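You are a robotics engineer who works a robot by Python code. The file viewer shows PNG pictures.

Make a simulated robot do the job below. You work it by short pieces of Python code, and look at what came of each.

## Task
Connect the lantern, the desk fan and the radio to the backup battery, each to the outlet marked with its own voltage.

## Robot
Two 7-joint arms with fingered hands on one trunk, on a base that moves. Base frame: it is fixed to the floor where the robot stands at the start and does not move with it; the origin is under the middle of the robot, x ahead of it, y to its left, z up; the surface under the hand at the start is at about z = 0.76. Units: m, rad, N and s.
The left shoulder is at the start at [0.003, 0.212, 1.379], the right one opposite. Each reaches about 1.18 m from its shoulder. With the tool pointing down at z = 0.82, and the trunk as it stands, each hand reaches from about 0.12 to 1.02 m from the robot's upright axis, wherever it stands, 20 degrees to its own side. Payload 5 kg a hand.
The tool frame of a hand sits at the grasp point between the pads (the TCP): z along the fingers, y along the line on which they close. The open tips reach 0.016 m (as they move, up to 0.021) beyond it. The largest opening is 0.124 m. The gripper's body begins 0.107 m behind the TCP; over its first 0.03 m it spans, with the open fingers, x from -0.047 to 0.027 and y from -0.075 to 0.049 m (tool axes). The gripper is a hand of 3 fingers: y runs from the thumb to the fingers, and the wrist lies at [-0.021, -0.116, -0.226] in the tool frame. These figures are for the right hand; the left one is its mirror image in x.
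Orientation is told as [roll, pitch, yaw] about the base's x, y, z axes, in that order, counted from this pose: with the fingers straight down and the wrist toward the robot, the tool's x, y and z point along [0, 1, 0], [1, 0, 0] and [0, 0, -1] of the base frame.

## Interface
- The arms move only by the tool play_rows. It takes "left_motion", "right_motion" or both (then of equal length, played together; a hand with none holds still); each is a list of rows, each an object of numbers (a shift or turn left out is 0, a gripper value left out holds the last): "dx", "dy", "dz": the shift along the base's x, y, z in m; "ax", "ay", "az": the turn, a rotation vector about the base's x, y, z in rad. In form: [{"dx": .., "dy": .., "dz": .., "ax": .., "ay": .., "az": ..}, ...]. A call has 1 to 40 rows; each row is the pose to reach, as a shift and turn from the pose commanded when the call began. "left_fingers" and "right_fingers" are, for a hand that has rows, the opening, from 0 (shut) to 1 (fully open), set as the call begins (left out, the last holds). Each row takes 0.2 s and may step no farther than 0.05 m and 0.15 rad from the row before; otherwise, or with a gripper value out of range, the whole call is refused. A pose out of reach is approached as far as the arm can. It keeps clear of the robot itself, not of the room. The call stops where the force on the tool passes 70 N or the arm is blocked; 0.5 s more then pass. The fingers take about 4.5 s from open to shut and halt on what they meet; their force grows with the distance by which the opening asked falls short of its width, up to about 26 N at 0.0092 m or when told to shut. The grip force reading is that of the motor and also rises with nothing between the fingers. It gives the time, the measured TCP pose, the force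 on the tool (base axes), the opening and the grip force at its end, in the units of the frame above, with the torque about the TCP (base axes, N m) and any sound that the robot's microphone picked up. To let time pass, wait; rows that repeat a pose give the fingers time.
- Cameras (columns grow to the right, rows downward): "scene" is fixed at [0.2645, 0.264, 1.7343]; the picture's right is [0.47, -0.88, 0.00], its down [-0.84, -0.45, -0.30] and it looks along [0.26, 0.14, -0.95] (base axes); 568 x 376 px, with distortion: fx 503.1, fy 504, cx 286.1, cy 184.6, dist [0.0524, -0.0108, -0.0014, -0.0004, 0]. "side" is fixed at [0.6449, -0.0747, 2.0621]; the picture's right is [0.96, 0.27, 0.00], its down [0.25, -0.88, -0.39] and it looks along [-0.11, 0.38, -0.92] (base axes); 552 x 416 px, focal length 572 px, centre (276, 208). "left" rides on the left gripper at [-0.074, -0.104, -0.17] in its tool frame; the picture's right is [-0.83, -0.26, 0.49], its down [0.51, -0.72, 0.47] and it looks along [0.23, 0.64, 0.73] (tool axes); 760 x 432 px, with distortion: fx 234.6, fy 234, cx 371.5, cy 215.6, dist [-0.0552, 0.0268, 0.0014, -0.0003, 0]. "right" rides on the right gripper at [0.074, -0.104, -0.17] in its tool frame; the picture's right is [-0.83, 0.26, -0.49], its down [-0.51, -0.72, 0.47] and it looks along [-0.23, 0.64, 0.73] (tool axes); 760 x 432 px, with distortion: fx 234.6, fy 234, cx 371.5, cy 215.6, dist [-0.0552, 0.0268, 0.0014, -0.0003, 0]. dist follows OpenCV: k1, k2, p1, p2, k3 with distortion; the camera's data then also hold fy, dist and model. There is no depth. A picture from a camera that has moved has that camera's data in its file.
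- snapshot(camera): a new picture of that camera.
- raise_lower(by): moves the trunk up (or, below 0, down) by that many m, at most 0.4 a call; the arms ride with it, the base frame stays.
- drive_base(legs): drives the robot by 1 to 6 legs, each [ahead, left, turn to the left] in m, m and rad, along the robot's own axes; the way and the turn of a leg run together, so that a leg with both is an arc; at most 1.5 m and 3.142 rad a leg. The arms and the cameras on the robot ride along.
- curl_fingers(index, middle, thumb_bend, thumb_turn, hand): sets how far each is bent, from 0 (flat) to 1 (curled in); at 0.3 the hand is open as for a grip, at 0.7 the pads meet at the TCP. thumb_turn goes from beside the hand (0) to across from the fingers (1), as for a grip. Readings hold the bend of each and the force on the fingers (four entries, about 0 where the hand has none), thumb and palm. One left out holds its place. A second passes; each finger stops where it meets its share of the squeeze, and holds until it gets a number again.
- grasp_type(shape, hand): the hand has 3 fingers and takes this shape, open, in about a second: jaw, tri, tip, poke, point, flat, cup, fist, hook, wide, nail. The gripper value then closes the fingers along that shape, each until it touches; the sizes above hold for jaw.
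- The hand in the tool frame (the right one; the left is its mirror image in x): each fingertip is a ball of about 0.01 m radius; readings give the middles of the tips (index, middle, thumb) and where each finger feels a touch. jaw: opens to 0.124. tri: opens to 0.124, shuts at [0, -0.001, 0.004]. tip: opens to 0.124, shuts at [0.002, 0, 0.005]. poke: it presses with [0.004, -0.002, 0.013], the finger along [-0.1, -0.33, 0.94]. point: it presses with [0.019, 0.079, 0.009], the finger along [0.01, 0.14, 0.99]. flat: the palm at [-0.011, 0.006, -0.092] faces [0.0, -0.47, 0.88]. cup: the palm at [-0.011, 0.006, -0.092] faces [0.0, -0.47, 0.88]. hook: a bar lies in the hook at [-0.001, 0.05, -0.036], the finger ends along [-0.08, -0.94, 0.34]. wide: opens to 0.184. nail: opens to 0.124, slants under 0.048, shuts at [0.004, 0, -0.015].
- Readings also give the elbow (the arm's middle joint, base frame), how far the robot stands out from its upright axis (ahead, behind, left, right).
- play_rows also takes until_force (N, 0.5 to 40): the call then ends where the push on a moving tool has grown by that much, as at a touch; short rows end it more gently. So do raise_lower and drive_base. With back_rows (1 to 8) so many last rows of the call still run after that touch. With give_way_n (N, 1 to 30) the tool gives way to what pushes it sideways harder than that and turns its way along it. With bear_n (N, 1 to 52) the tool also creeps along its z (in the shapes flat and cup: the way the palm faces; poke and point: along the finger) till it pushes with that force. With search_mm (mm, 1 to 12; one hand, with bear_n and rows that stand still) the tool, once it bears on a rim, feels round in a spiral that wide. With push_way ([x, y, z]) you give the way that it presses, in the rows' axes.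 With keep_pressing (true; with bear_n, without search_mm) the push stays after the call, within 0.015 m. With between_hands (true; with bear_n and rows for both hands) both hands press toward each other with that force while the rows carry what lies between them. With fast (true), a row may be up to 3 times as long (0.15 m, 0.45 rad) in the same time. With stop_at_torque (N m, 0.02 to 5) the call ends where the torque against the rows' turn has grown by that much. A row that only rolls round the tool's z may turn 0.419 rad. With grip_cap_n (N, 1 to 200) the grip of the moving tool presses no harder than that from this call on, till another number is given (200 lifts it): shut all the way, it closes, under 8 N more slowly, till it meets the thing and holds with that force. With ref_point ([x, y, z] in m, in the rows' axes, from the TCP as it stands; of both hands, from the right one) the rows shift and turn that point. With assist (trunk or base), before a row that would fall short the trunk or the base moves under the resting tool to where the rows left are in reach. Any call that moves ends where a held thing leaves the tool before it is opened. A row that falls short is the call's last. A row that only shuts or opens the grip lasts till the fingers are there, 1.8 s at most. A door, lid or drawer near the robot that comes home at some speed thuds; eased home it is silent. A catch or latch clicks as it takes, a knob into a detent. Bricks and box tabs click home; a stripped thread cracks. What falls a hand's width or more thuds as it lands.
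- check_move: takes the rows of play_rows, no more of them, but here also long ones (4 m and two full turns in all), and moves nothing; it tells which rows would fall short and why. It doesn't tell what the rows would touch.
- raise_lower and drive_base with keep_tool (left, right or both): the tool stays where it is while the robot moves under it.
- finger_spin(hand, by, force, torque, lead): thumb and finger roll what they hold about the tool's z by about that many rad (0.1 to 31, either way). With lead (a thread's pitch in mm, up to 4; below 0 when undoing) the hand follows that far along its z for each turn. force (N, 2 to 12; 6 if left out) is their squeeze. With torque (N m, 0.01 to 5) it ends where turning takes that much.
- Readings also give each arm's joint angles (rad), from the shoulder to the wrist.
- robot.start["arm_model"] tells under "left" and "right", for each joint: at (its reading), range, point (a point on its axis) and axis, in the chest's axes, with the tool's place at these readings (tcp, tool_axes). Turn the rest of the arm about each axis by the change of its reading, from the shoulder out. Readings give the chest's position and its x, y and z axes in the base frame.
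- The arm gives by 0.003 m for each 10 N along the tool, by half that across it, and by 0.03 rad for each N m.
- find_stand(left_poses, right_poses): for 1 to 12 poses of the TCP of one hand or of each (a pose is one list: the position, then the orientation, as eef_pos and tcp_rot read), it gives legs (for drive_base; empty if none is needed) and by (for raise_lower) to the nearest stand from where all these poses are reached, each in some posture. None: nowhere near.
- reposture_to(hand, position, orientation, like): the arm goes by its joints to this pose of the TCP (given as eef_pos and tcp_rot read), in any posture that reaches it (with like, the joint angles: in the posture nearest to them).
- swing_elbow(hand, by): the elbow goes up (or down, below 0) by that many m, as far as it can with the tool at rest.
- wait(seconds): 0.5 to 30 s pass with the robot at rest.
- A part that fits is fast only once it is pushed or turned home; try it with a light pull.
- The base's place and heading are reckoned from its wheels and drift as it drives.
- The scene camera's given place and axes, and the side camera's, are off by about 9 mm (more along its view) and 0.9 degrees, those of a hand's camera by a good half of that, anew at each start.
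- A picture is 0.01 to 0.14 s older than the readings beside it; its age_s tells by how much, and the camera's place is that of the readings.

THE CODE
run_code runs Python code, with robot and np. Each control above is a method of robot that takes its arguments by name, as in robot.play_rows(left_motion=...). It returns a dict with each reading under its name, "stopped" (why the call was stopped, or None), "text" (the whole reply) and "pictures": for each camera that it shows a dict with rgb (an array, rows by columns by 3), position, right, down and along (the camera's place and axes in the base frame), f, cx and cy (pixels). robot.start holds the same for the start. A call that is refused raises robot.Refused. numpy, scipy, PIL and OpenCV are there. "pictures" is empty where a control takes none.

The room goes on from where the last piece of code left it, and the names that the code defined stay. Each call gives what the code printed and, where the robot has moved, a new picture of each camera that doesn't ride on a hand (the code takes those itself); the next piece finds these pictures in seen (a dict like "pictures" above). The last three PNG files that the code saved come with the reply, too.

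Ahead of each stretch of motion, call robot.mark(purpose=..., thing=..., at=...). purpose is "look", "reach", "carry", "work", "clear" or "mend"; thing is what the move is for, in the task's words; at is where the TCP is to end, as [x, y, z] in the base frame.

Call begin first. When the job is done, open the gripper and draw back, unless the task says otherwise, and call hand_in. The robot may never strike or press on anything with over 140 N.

Request:
begin()

```text
The code runs in /workdir/runs/start0.
time: 0.0
left_eef_pos: [0.4199, 0.552, 1.0886]
left_tcp_rot: [0.001, 0.001, -0.001]
left_force: [0.0, 0.8, -0.2]
left_moment: [-0.02, 0.0, -0.02]
left_opening: 0.1238
left_finger_force: 0.0
left_shape: jaw
left_bend: [0.3, 0.3, 0.3, 0.97]
left_finger forces: [0.0, 0.0, 0.0, 0.0, 0.1, 0.1]
left_fingertips: [[-0.0094, 0.0706, 0.0035], [0.0159, 0.0706, 0.0049], [-0.0006, -0.072, 0.0018]]
left_joint angles: [-0.028, 0.668, 0.724, 2.218, 0.935, -1.71, -0.04]
left_elbow: [-0.0186, 0.5288, 1.0175]
right_eef_pos: [0.6959, 0.0248, 1.0364]
right_tcp_rot: [0.001, 0.0, 0.0]
right_force: [-0.1, 0.1, 0.3]
right_moment: [-0.01, -0.01, -0.04]
right_opening: 0.1238
right_finger_force: 0.0
right_shape: jaw
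right_bend: [0.3, 0.3, 0.3, 0.97]
right_finger forces: [0.0, 0.0, 0.0, 0.0, 0.0, 0.0]
right_fingertips: [[0.0087, 0.0709, 0.0046], [-0.0152, 0.0718, 0.0047], [0.0004, -0.0721, 0.0015]]
right_joint angles: [0.984, 0.347, -0.927, 1.806, 0.386, -1.655, 0.949]
right_elbow: [0.3706, -0.3486, 1.0985]
trunk travel left (down, up): [-0.563, 0.0]
robot x, y, heading: [0.0009, -0.0005, 0.005]
stands out: [0.791, 0.26, 0.643, 0.434]
chest position: [-0.016, 0.0001, 1.3815]
chest axes: [[0.9931, 0.0, -0.1172], [0.0, 1.0, 0.0], [0.1172, 0.0, 0.9931]]
at 0 s; pictures: scene, side
```

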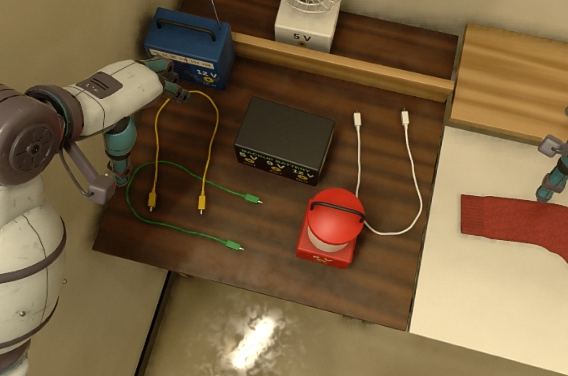

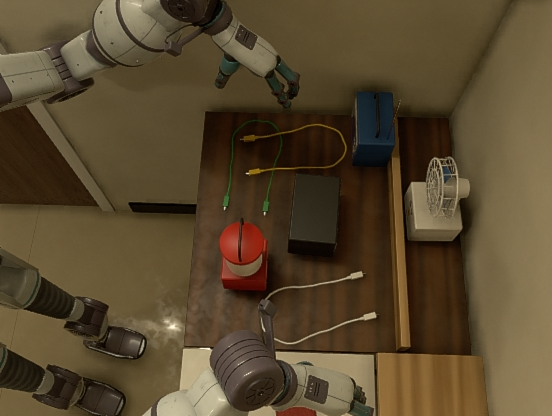

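```python
import numpy as np, cv2, json, os
from PIL import Image
print(robot.start.keys())
P={}
for c in ['scene','side','left','right']:
    r=robot.snapshot(camera=c)
    P[c]=r['pictures'][c]
    print(c,{k:(v if k!='rgb' else v.shape) for k,v in P[c].items()})
def save(p,name,s=2,box=None):
    im=Image.fromarray(p['rgb'] if isinstance(p,dict) else p)
    if box: im=im.crop(box)
    im=im.resize((int(im.width*s),int(im.height*s)),Image.LANCZOS)
    im.save(name)
save(P['scene'],'scene.png',3);save(P['side'],'side.png',3);save(P['left'],'left.png',2)
print(robot.start['arm_model'])
```

```text
dict_keys(['stopped', 'text', 'time', 'left_eef_pos', 'left_tcp_rot', 'left_force', 'left_moment', 'left_opening', 'left_finger_force', 'left_shape', 'left_bend', 'left_finger forces', 'left_fingertips', 'left_joint angles', 'left_elbow', 'right_eef_pos', 'right_tcp_rot', 'right_force', 'right_moment', 'right_opening', 'right_finger_force', 'right_shape', 'right_bend', 'right_finger forces', 'right_fingertips', 'right_joint angles', 'right_elbow', 'trunk travel left (down, up)', 'robot x, y, heading', 'stands out', 'chest position', 'chest axes', 'pictures', 'arm_model'])
scene {'position': array([0.2645, 0.264 , 1.7343]), 'right': array([ 0.474 , -0.8805,  0.    ]), 'down': array([-0.8407, -0.4526, -0.2972]), 'along': array([ 0.2617,  0.1409, -0.9548]), 'f': 503.1, 'cx': 286.1, 'cy': 184.6, 'fy': 504.0, 'dist': array([ 0.0524, -0.0108, -0.0014, -0.0004,  0.    ]), 'model': 'radial', 'age_s': 0.028, 'rgb': (376, 568, 3)}
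side {'position': array([ 0.6449, -0.0747,  2.0621]), 'right': array([0.9616, 0.2743, 0.    ]), 'down': array([ 0.2523, -0.8844, -0.3926]), 'along': array([-0.1077,  0.3775, -0.9197]), 'f': 571.5, 'cx': 276.0, 'cy': 208.0, 'age_s': 0.043, 'rgb': (416, 552, 3)}
left {'position': array([0.3166, 0.4786, 1.2587]), 'right': array([-0.2623, -0.8307, -0.4911]), 'down': array([-0.7213,  0.5069, -0.4721]), 'along': array([ 0.641 ,  0.2303, -0.7322]), 'f': 234.6, 'cx': 371.5, 'cy': 215.6, 'fy': 234.0, 'dist': array([-0.0552,  0.0268,  0.0014, -0.0003,  0.    ]), 'model': 'radial', 'age_s': 0.031, 'rgb': (432, 760, 3)}
right {'position': array([0.5931, 0.0998, 1.2066]), 'right': array([ 0.2623, -0.8299,  0.4923]), 'down': array([-0.7206, -0.5078, -0.472 ]), 'along': array([ 0.6418, -0.231 , -0.7313]), 'f': 234.6, 'cx': 371.5, 'cy': 215.6, 'fy': 234.0, 'dist': array([-0.0552,  0.0268,  0.0014, -0.0003,  0.    ]), 'model': 'radial', 'age_s': 0.029, 'rgb': (432, 760, 3)}
{'left': {'at': [-0.02705, 0.66846, 0.72414, 2.21901, 0.93637, -1.71042, -0.04067], 'range': [[-1.15192, 2.96706], [-0.40143, 2.56563], [-2.56563, 2.56563], [0.03491, 2.51327], [-2.86234, 2.86234], [-2.00713, 2.00713], [-3.00197, 3.00197]], 'point': [[0.02, 0.1279, 0.0], [0.02, 0.2117, 0.0], [0.0169, 0.3007, -0.1126], [0.0371, 0.5269, -0.3613], [0.1404, 0.5616, -0.2644], [0.3262, 0.5737, -0.0288], [0.3642, 0.5737, -0.0685]], 'axis': [[0.0, -1.0, 0.0], [0.9996, 0.0, -0.0271], [0.0213, -0.6198, 0.7844], [0.6496, -0.5878, -0.4821], [-0.6187, -0.0402, -0.7846], [0.0292, -0.9992, 0.0282], [-0.6913, 0.0001, 0.7225]], 'slides': [False, False, False, False, False, False, False], 'tcp': [0.4676, 0.5523, -0.2391], 'tool_axes': [[0.0001, 1.0, -0.0001], [0.9931, -0.0001, 0.1173], [0.1173, -0.0001, -0.9931]]}, 'right': {'at': [0.98437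, 0.34802, -0.92642, 1.80589, 0.38607, -1.65405, 0.94963], 'range': [[-1.15192, 2.96706], [-0.40143, 2.56563], [-2.56563, 2.56563], [0.03491, 2.51327], [-2.86234, 2.86234], [-2.00713, 2.00713], [-3.00197, 3.00197]], 'point': [[0.02, -0.128, 0.0], [0.02, -0.2117, 0.0], [0.1324, -0.2607, -0.0747], [0.4147, -0.3479, -0.2363], [0.4978, -0.239, -0.1864], [0.6064, 0.0043, -0.0479], [0.6445, 0.0043, -0.0877]], 'axis': [[0.0, -1.0, 0.0], [-0.5534, 0.0, -0.8329], [0.783, -0.341, -0.5202], [0.2717, -0.5647, 0.7792], [0.3617, 0.8103, 0.4611], [0.5876, -0.5821, 0.562], [0.6912, 0.0, -0.7226]], 'slides': [False, False, False, False, False, False, False], 'tcp': [0.7478, 0.0257, -0.2583], 'tool_axes': [[0.0001, 1.0, 0.0001], [0.9931, -0.0001, 0.1172], [0.1172, 0.0001, -0.9931]]}}
at 0 s; pictures: scene.png, side.png, left.png
```

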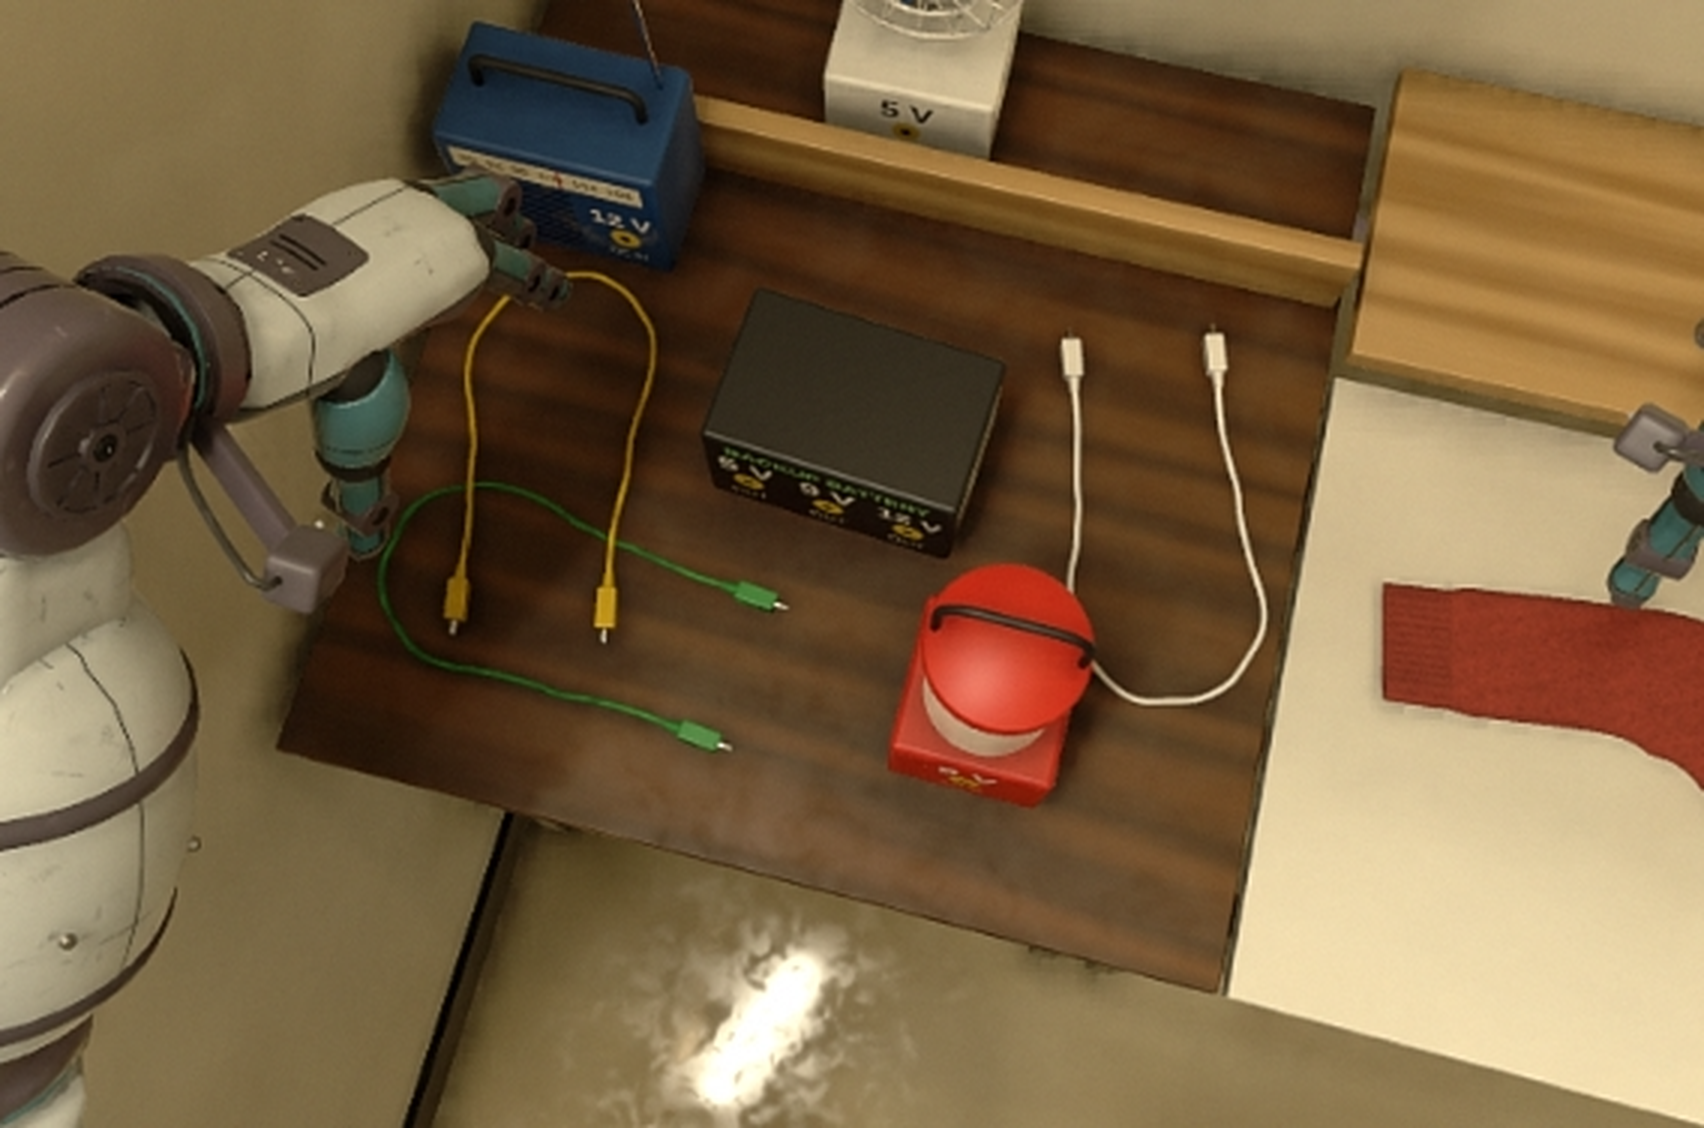

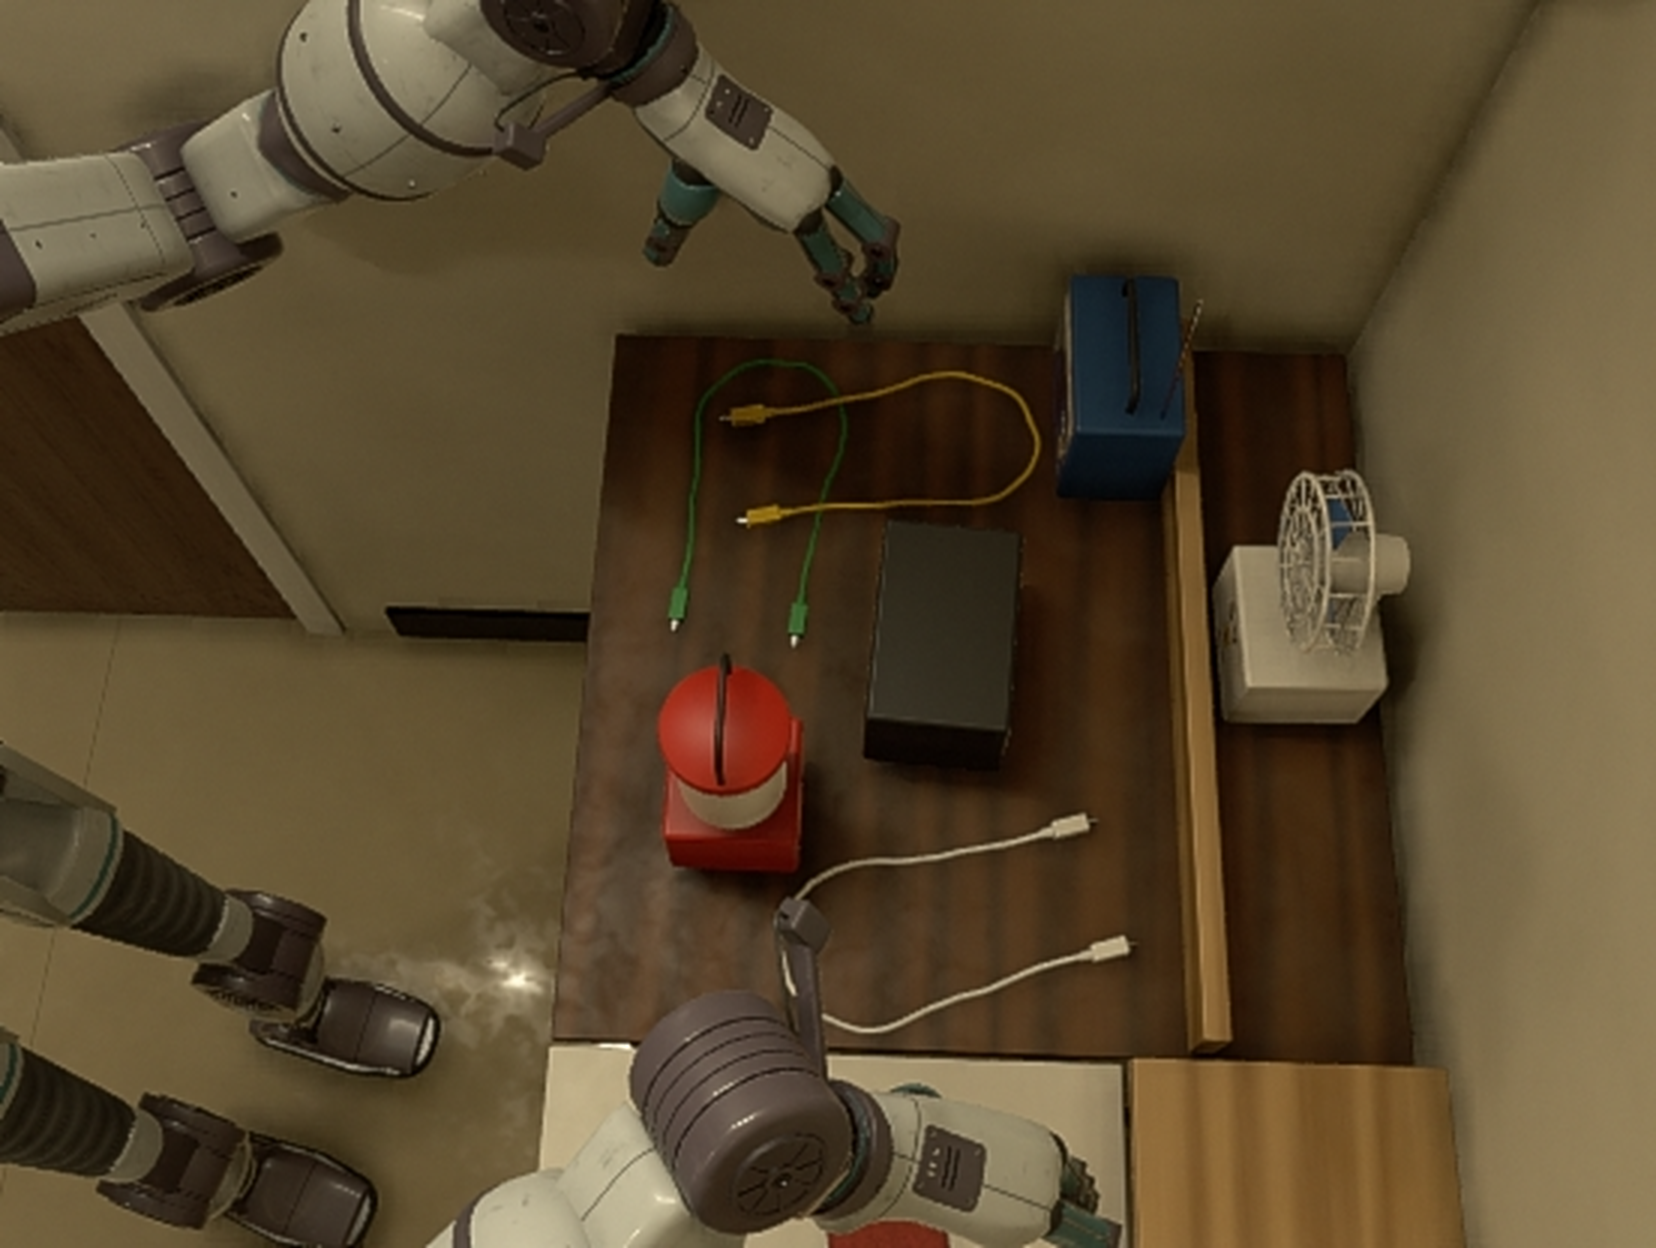

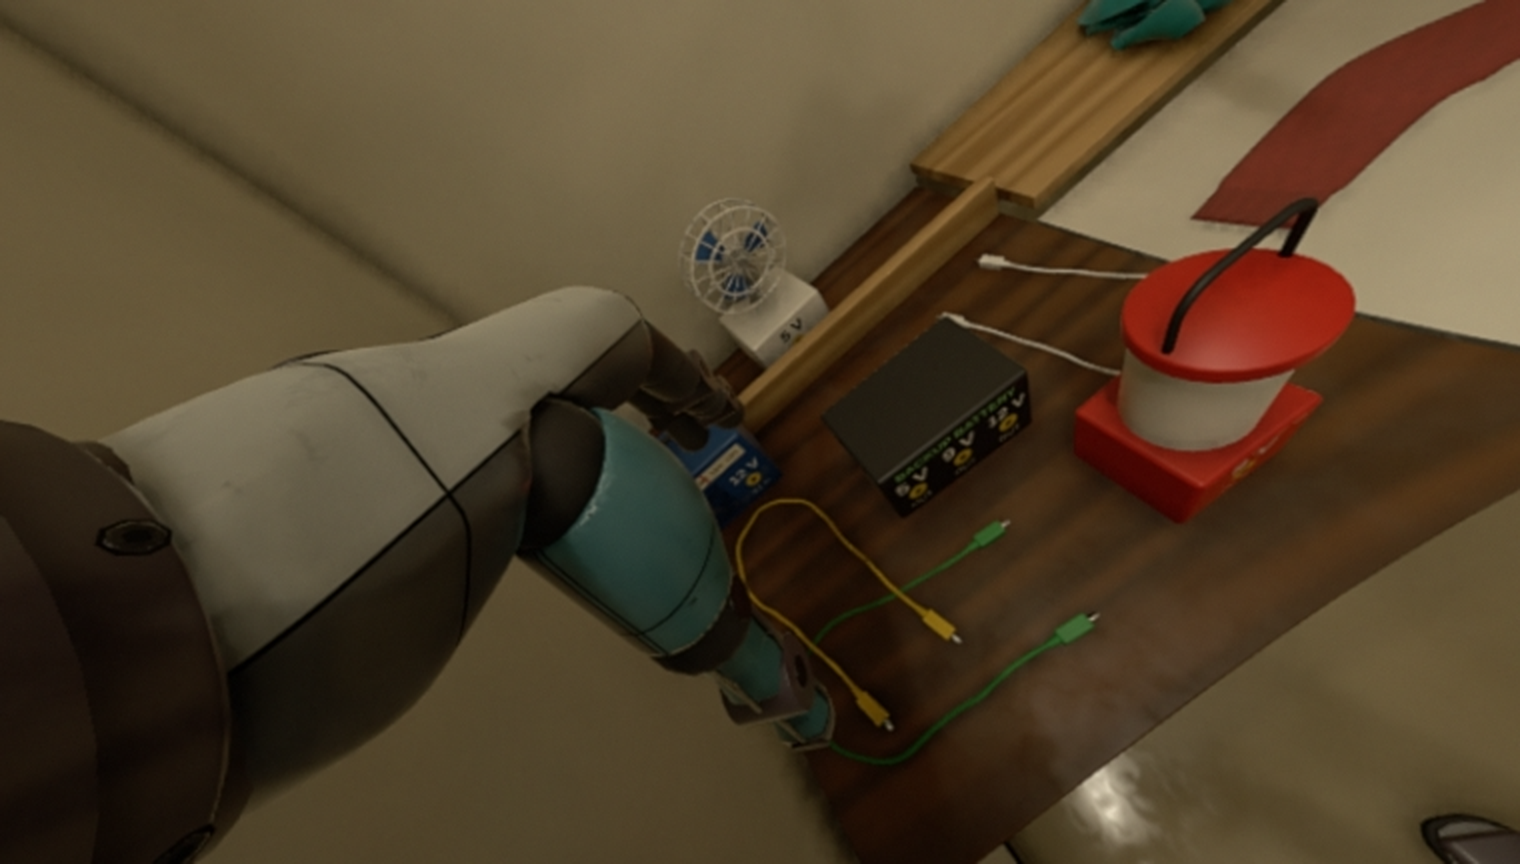

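```python
save(P['right'],'right.png',2)
save(P['scene'],'a.png',8,(190,80,380,280))
save(P['left'],'b.png',6,(400,150,680,330))
```

```text
at 0 s; pictures: right.png, a.png, b.png
```

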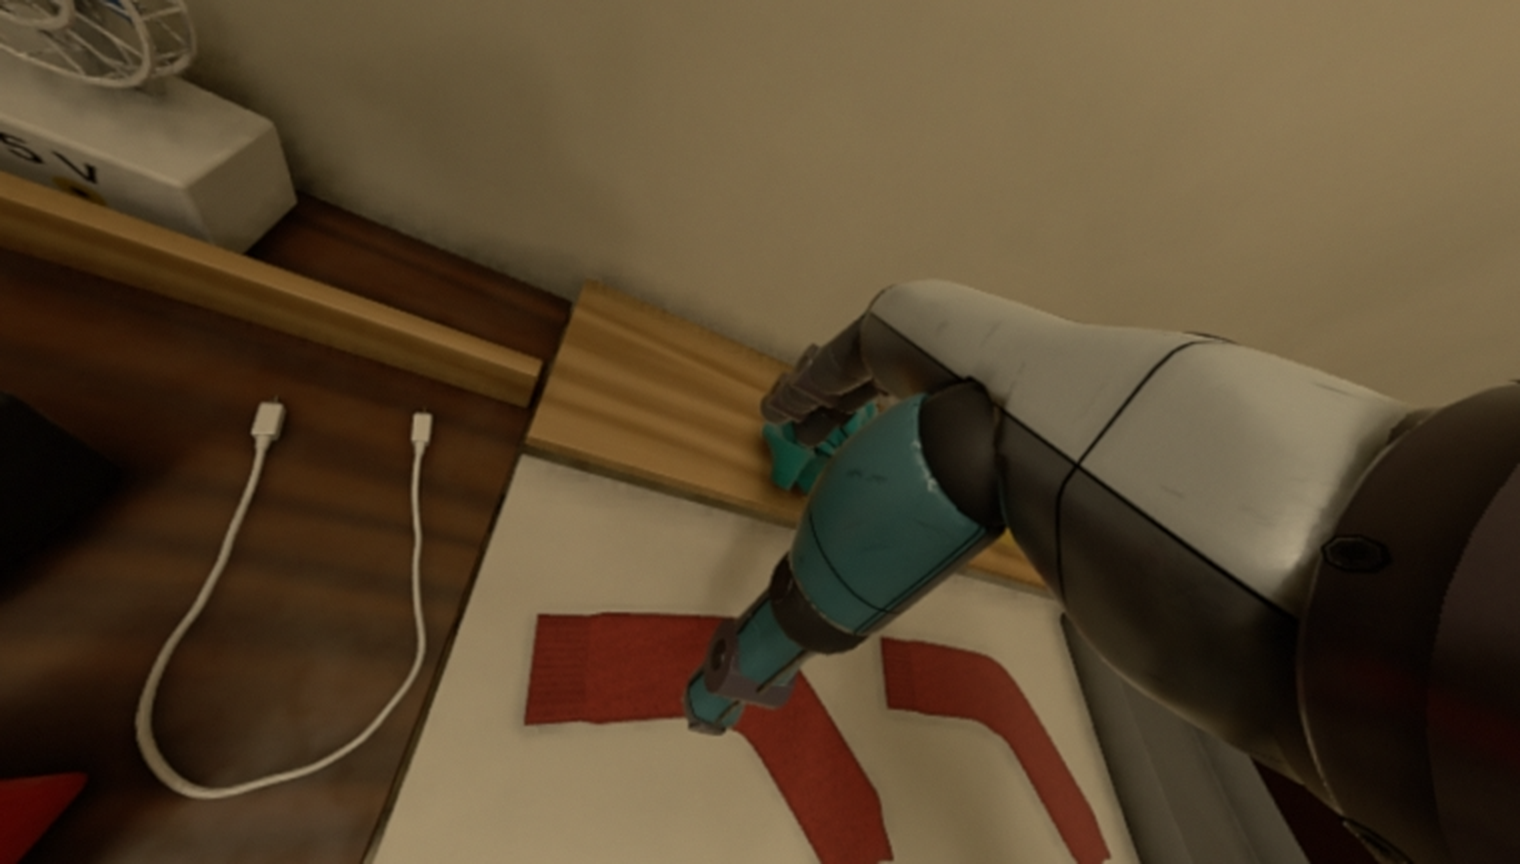

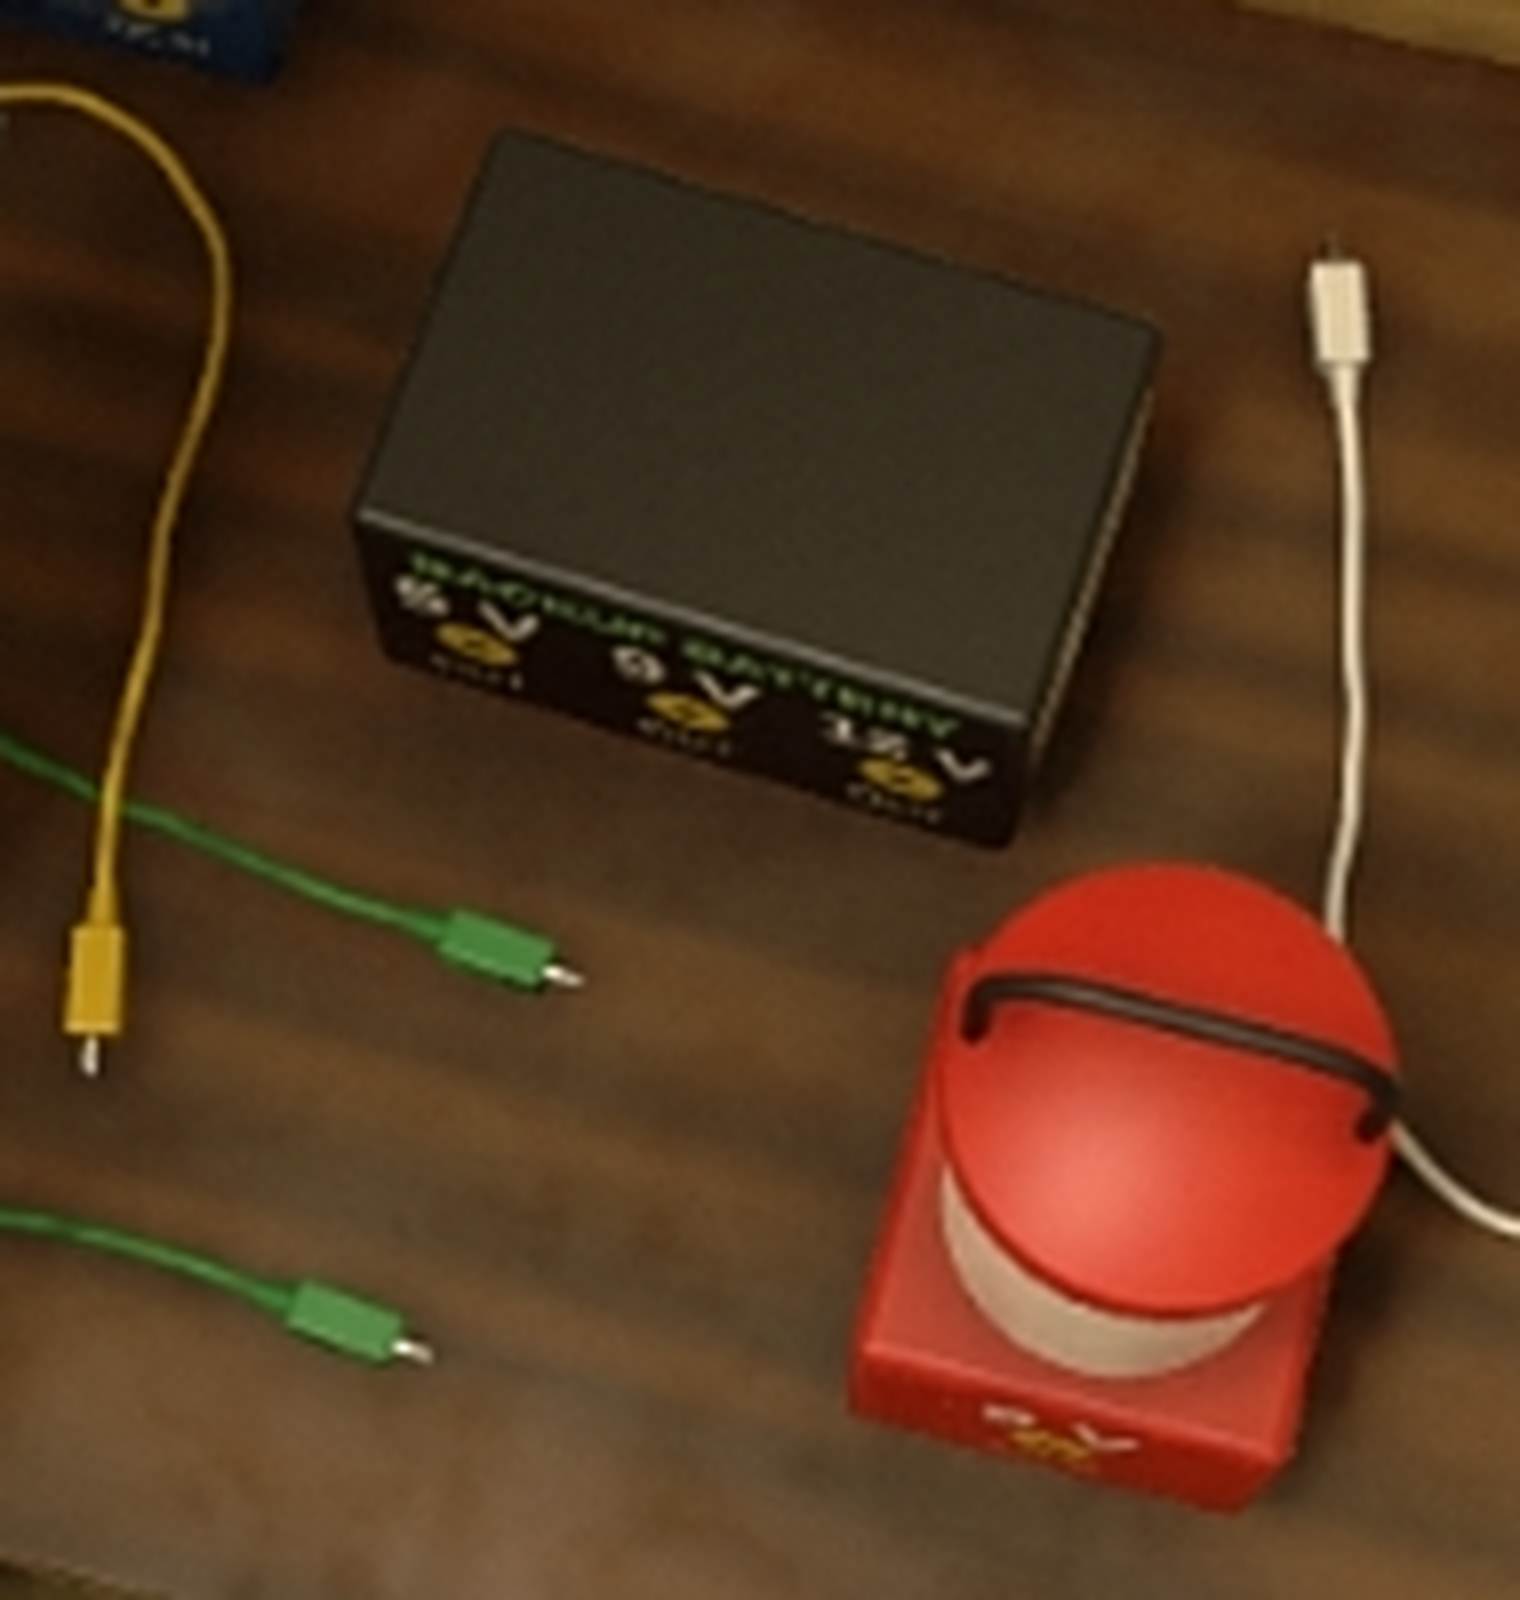

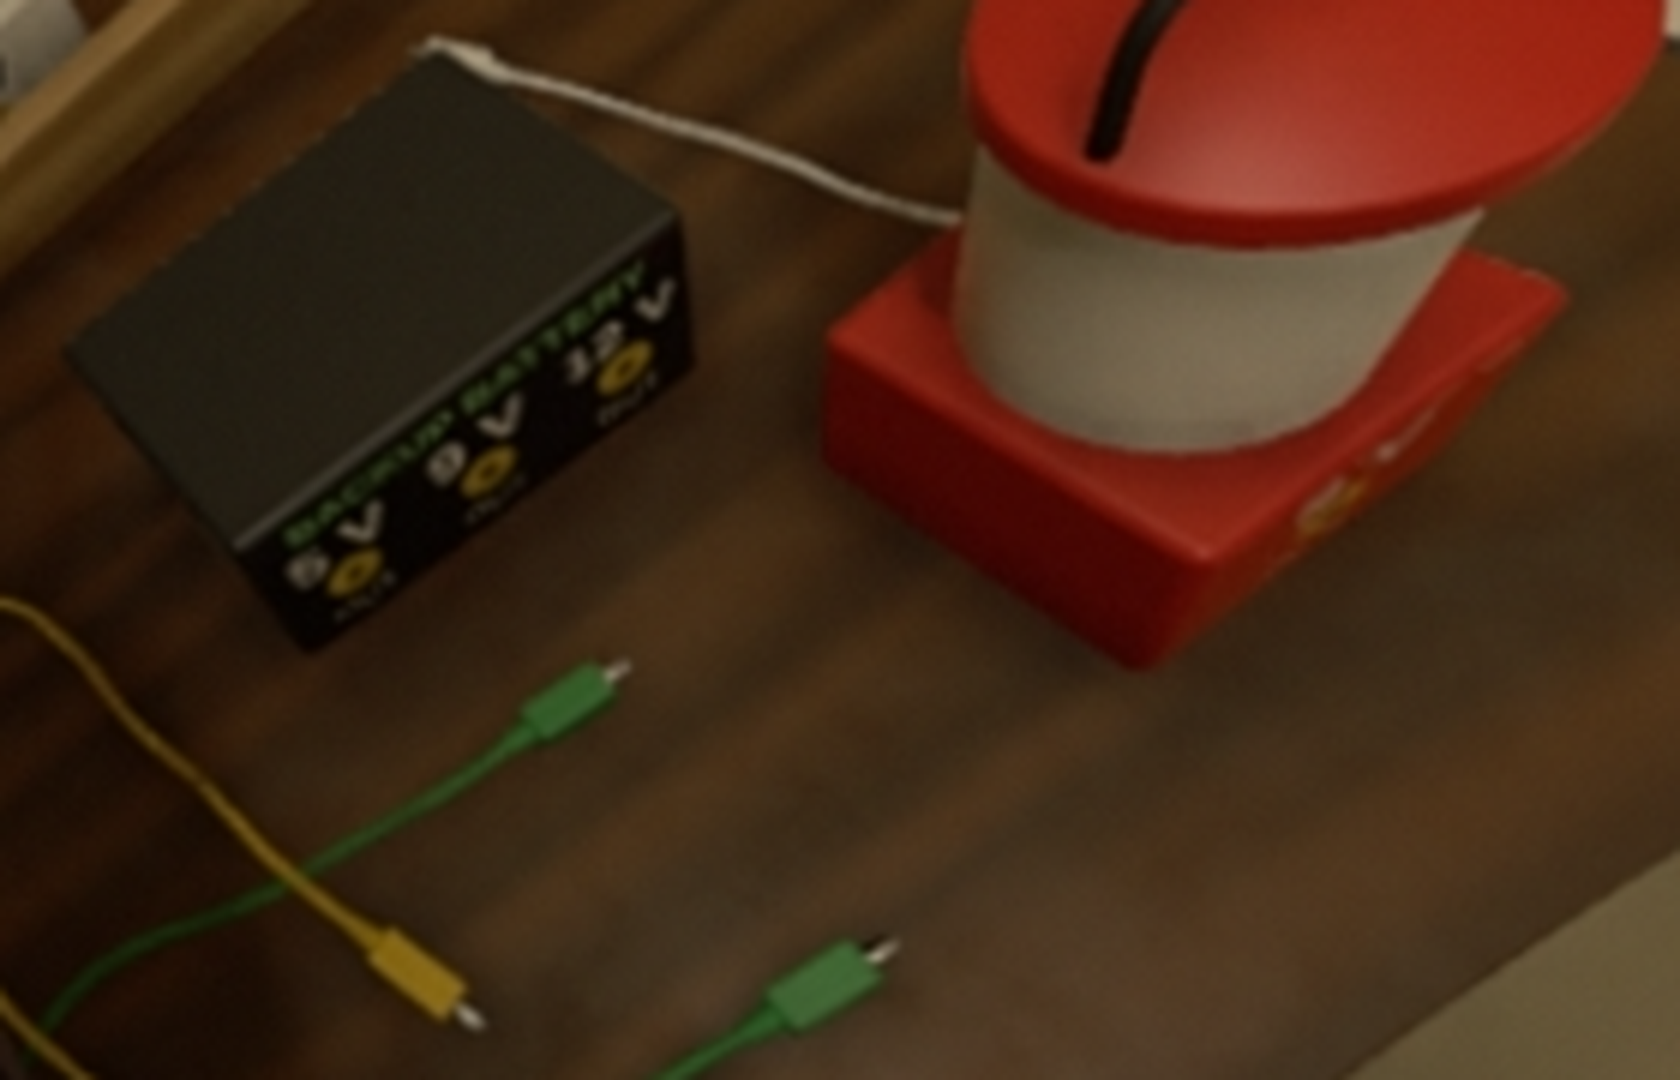

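```python
from scipy.spatial.transform import Rotation as Rot
from scipy.optimize import least_squares
from PIL import ImageDraw
np.set_printoptions(precision=4,suppress=True,linewidth=160)
def KD(p):
    K=np.array([[p['f'],0,p['cx']],[0,p.get('fy',p['f']),p['cy']],[0,0,1.]])
    return K,np.array(p.get('dist',np.zeros(5)),float)
def RC(p):
    R=np.array([p['right'],p['down'],p['along']],float).T
    u,s,vt=np.linalg.svd(R); return u@vt
def proj(p,X):
    X=np.atleast_2d(np.array(X,float)); K,D=KD(p)
    Xc=(X-p['position'])@RC(p)
    uv,_=cv2.projectPoints(Xc.reshape(-1,1,3),np.zeros(3),np.zeros(3),K,D)
    return uv.reshape(-1,2).squeeze()
def ray(p,uv):
    K,D=KD(p)
    n=cv2.undistortPointsIter(np.array(uv,float).reshape(1,1,2),K,D,None,None,(3,100,1e-10)).ravel()
    d=RC(p)@np.array([n[0],n[1],1.]); return np.array(p['position'],float),d/np.linalg.norm(d)
def onz(p,uv,z):
    o,d=ray(p,uv); return o+d*(z-o[2])/d[2]
def tri(obs):
    A=np.zeros((3,3));b=np.zeros(3);rs=[]
    for p,uv in obs:
        o,d=ray(p,uv);M=np.eye(3)-np.outer(d,d);A+=M;b+=M@o;rs.append((M,o))
    X=np.linalg.solve(A,b);return X,[np.linalg.norm(M@(X-o)) for M,o in rs]
def zoom(p,box,s,name=None,gain=1.0,pts=None,step=10):
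    a=p['rgb'] if isinstance(p,dict) else p
    if gain!=1: a=(255*(a/255.)**(1/gain)).astype(np.uint8)
    box=[int(b) for b in box]
    im=Image.fromarray(a).crop(box); im=im.resize((im.width*s,im.height*s),Image.BICUBIC)
    d=ImageDraw.Draw(im)
    for u in range((box[0]//step+1)*step,box[2],step):
        X=(u-box[0]+.5)*s; d.line([(X,0),(X,8)],fill=(0,255,255)); d.text((X+2,8),str(u),fill=(0,255,255))
        for v in range((box[1]//step+1)*step,box[3],step):
            Y=(v-box[1]+.5)*s; d.point([(X,Y),(X+1,Y),(X-1,Y),(X,Y+1),(X,Y-1)],fill=(0,255,255))
    for v in range((box[1]//step+1)*step,box[3],step):
        Y=(v-box[1]+.5)*s; d.line([(0,Y),(8,Y)],fill=(0,255,255)); d.text((10,Y-5),str(v),fill=(0,255,255))
    if pts is not None:
        for u,v in np.atleast_2d(pts):
            X=(u-box[0]+.5)*s;Y=(v-box[1]+.5)*s; d.ellipse([X-3,Y-3,X+3,Y+3],outline=(255,0,255))
    if name: im.save(name)
    return im
zoom(P['side'],(200,100,360,230),10,'a.png',1.3)
zoom(P['side'],(210,200,400,340),8,'b.png',1.3)
zoom(P['side'],(330,80,480,260),8,'c.png',1.3)
```

```text
at 0 s; pictures: a.png, b.png, c.png
```

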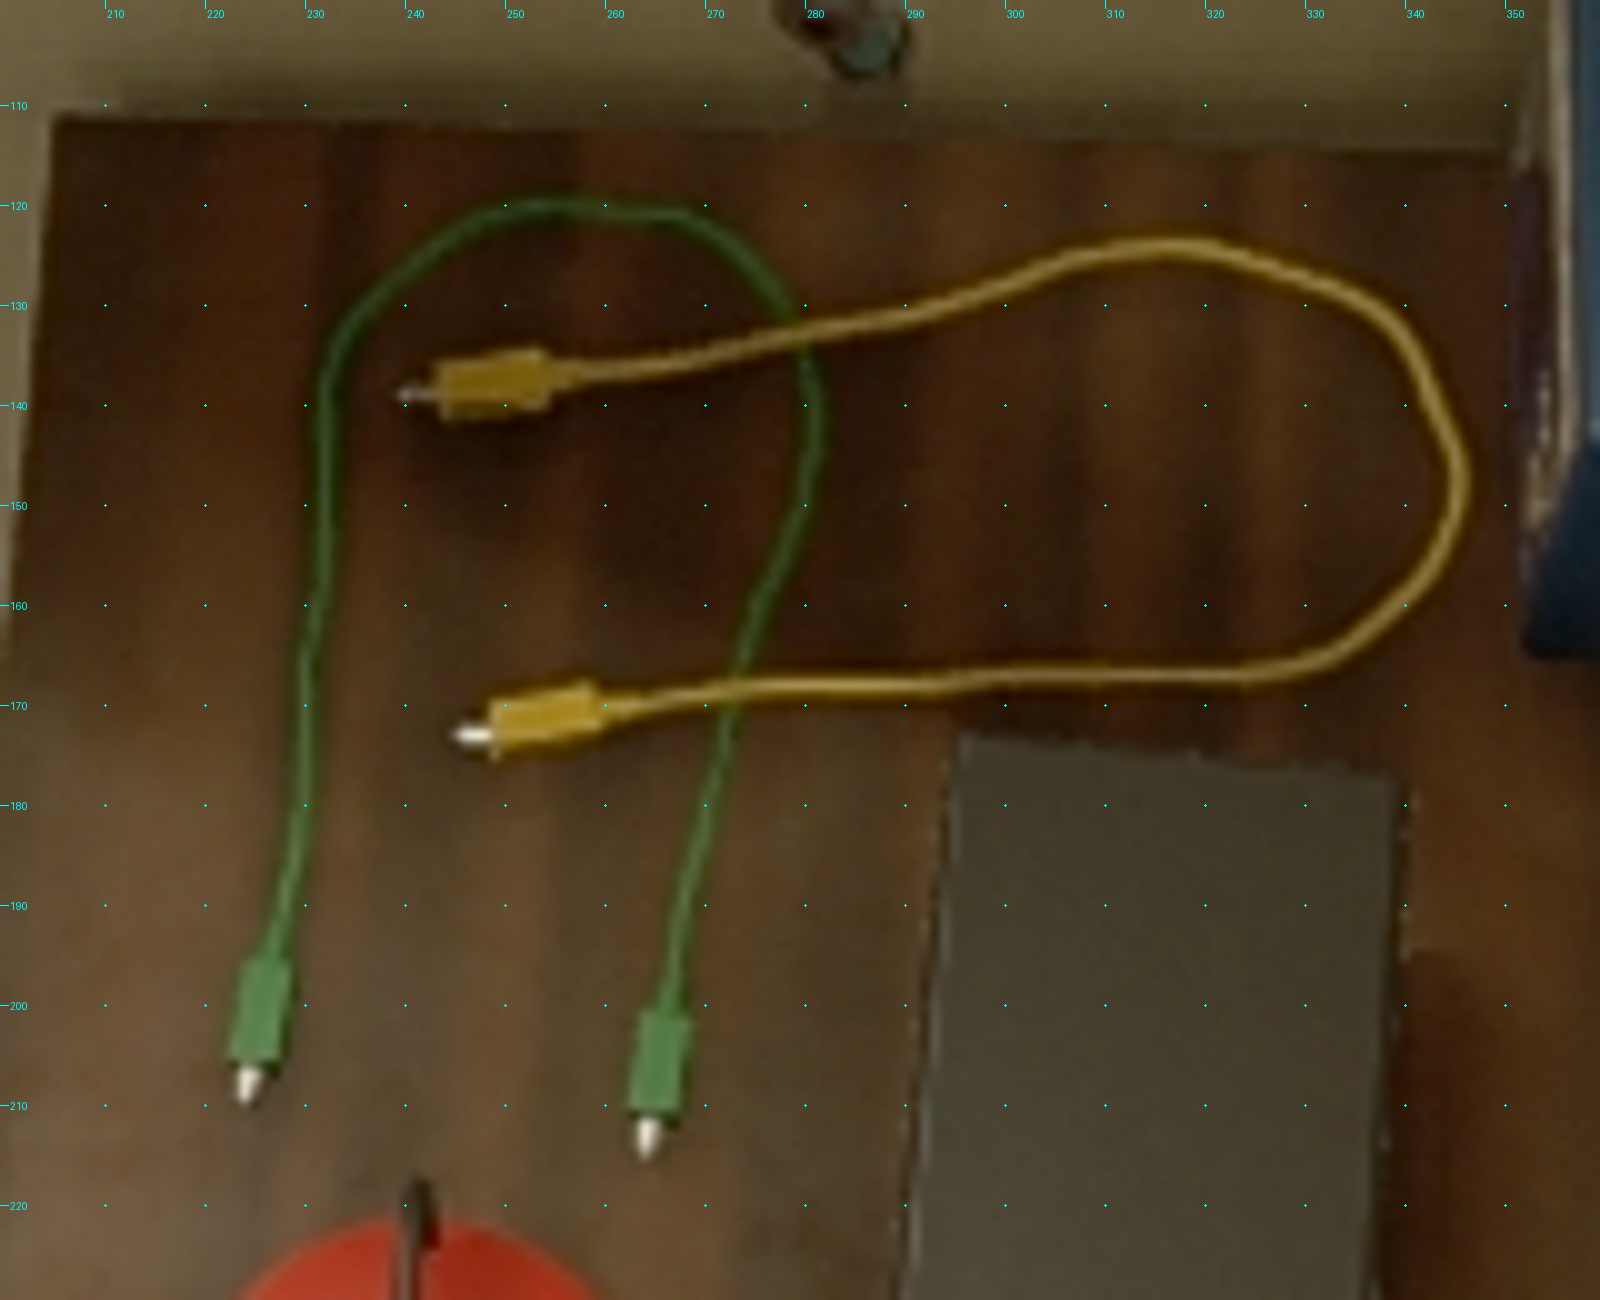

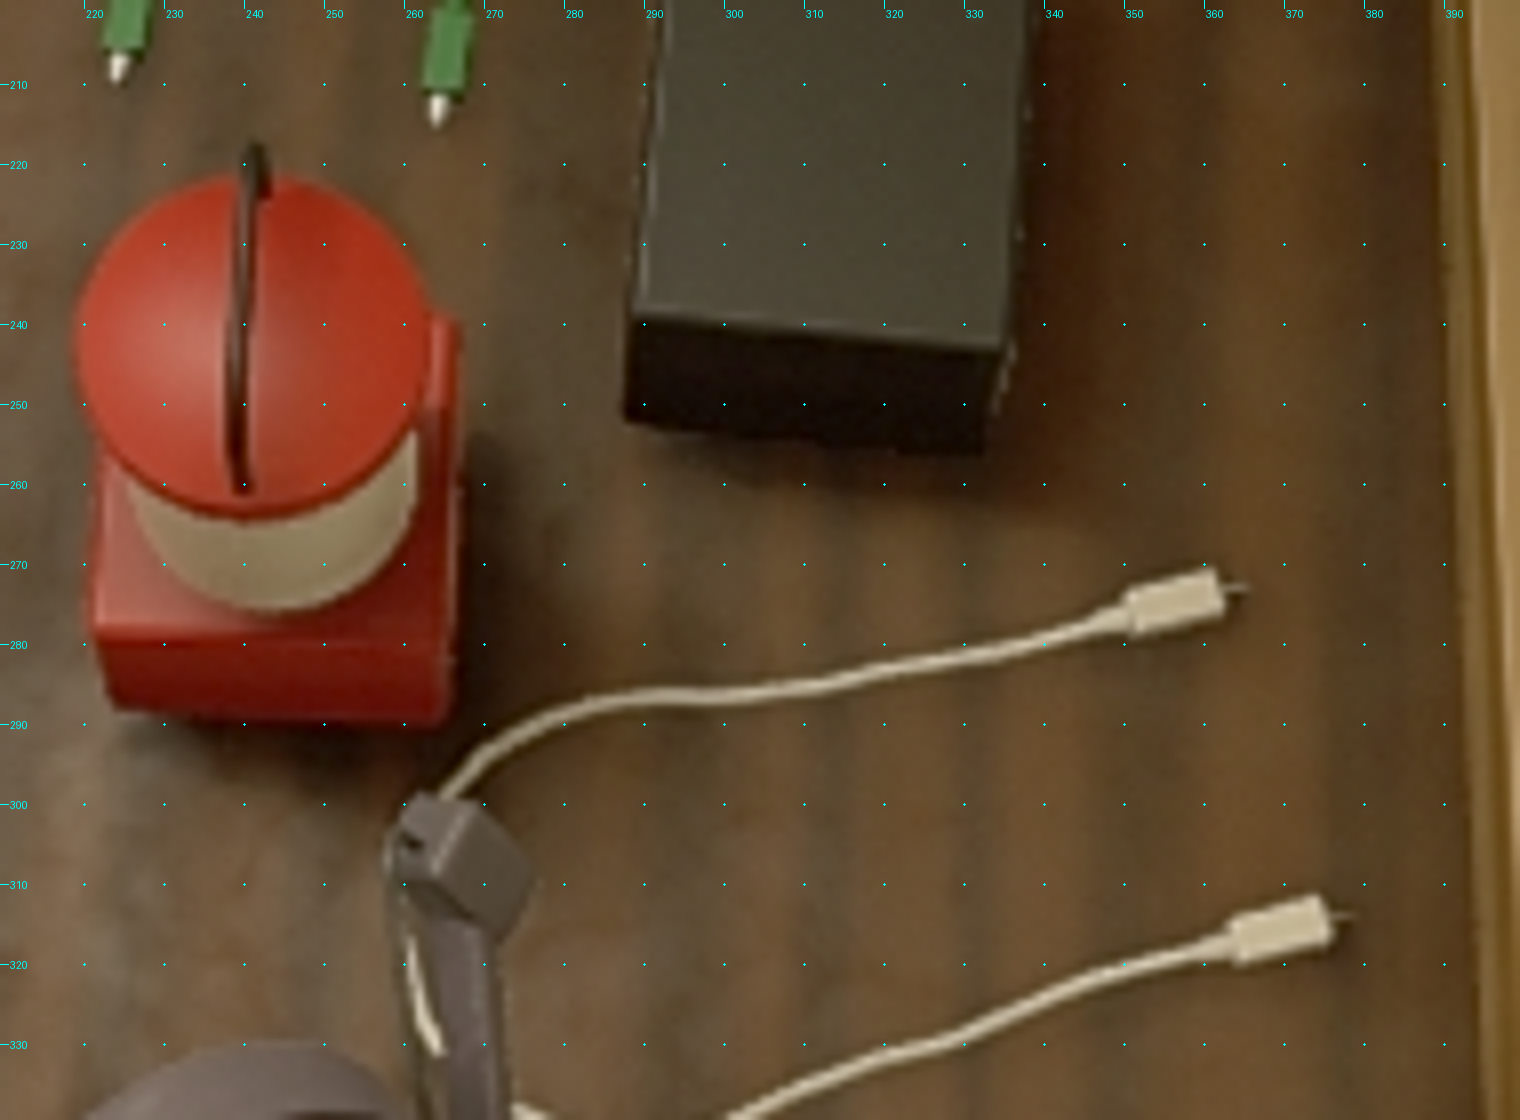

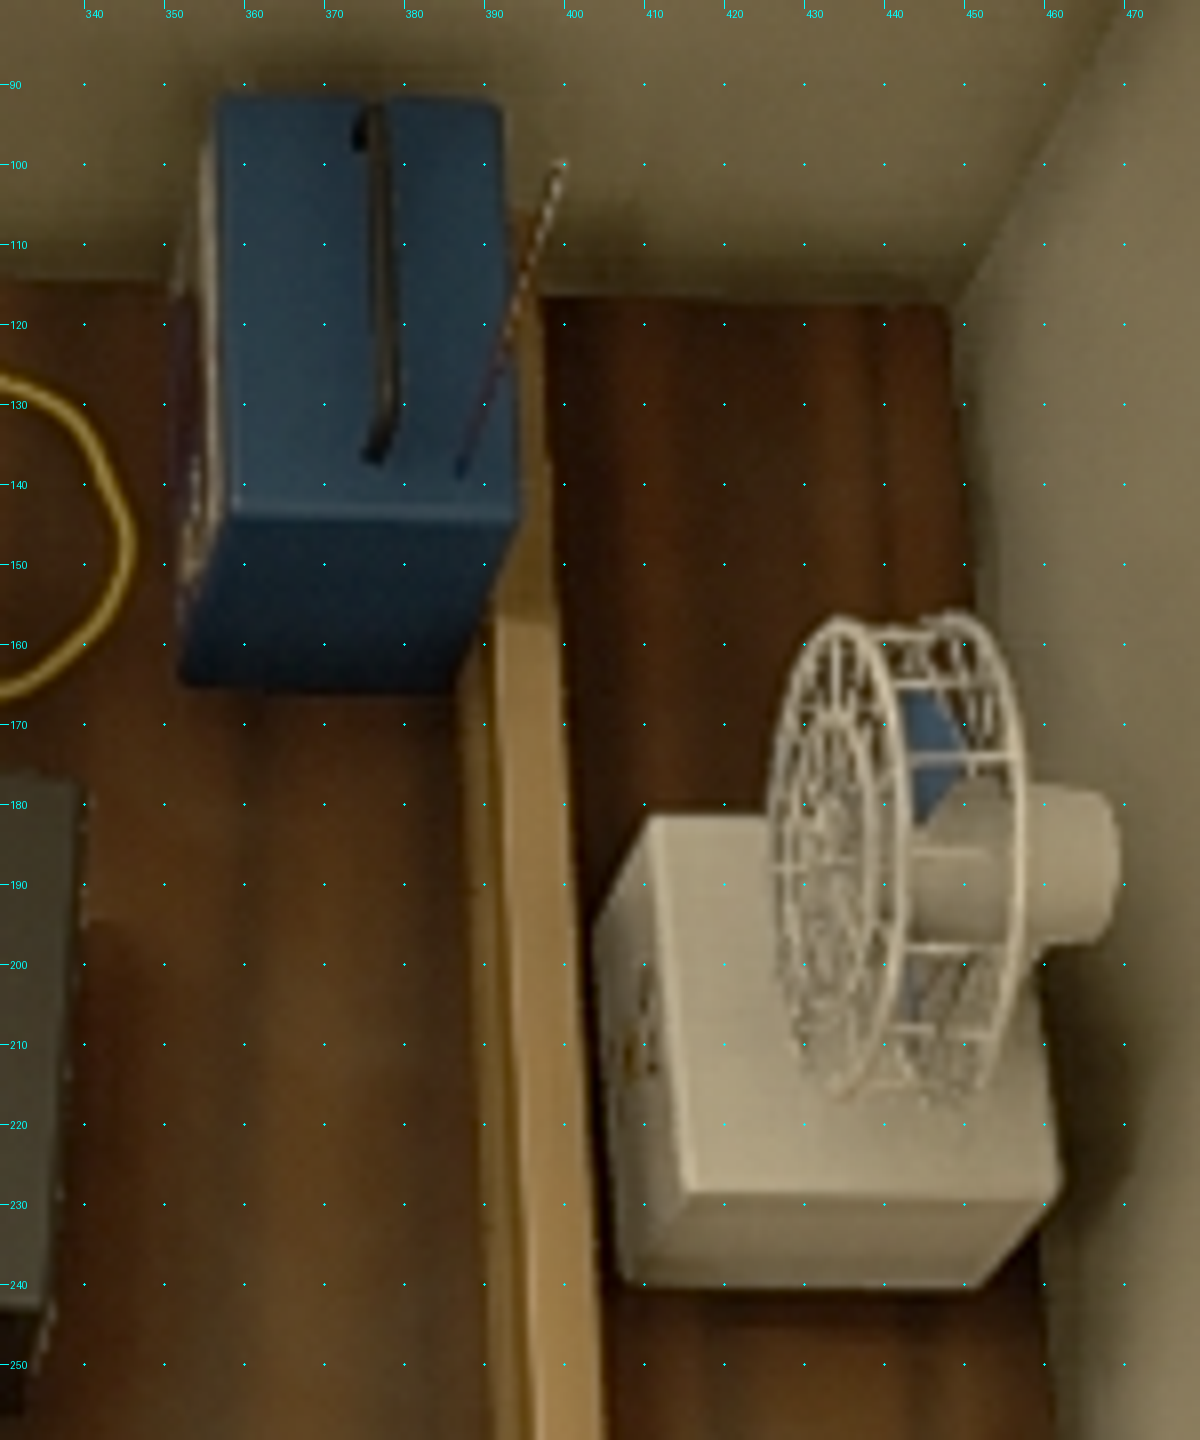

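```python
zoom(P['scene'],(130,0,350,110),8,'a.png',1.3)
zoom(P['scene'],(110,150,280,270),10,'b.png',1.3)
zoom(P['left'],(330,90,570,390),5,'c.png',1.5)
```

```text
at 0 s; pictures: a.png, b.png, c.png
```

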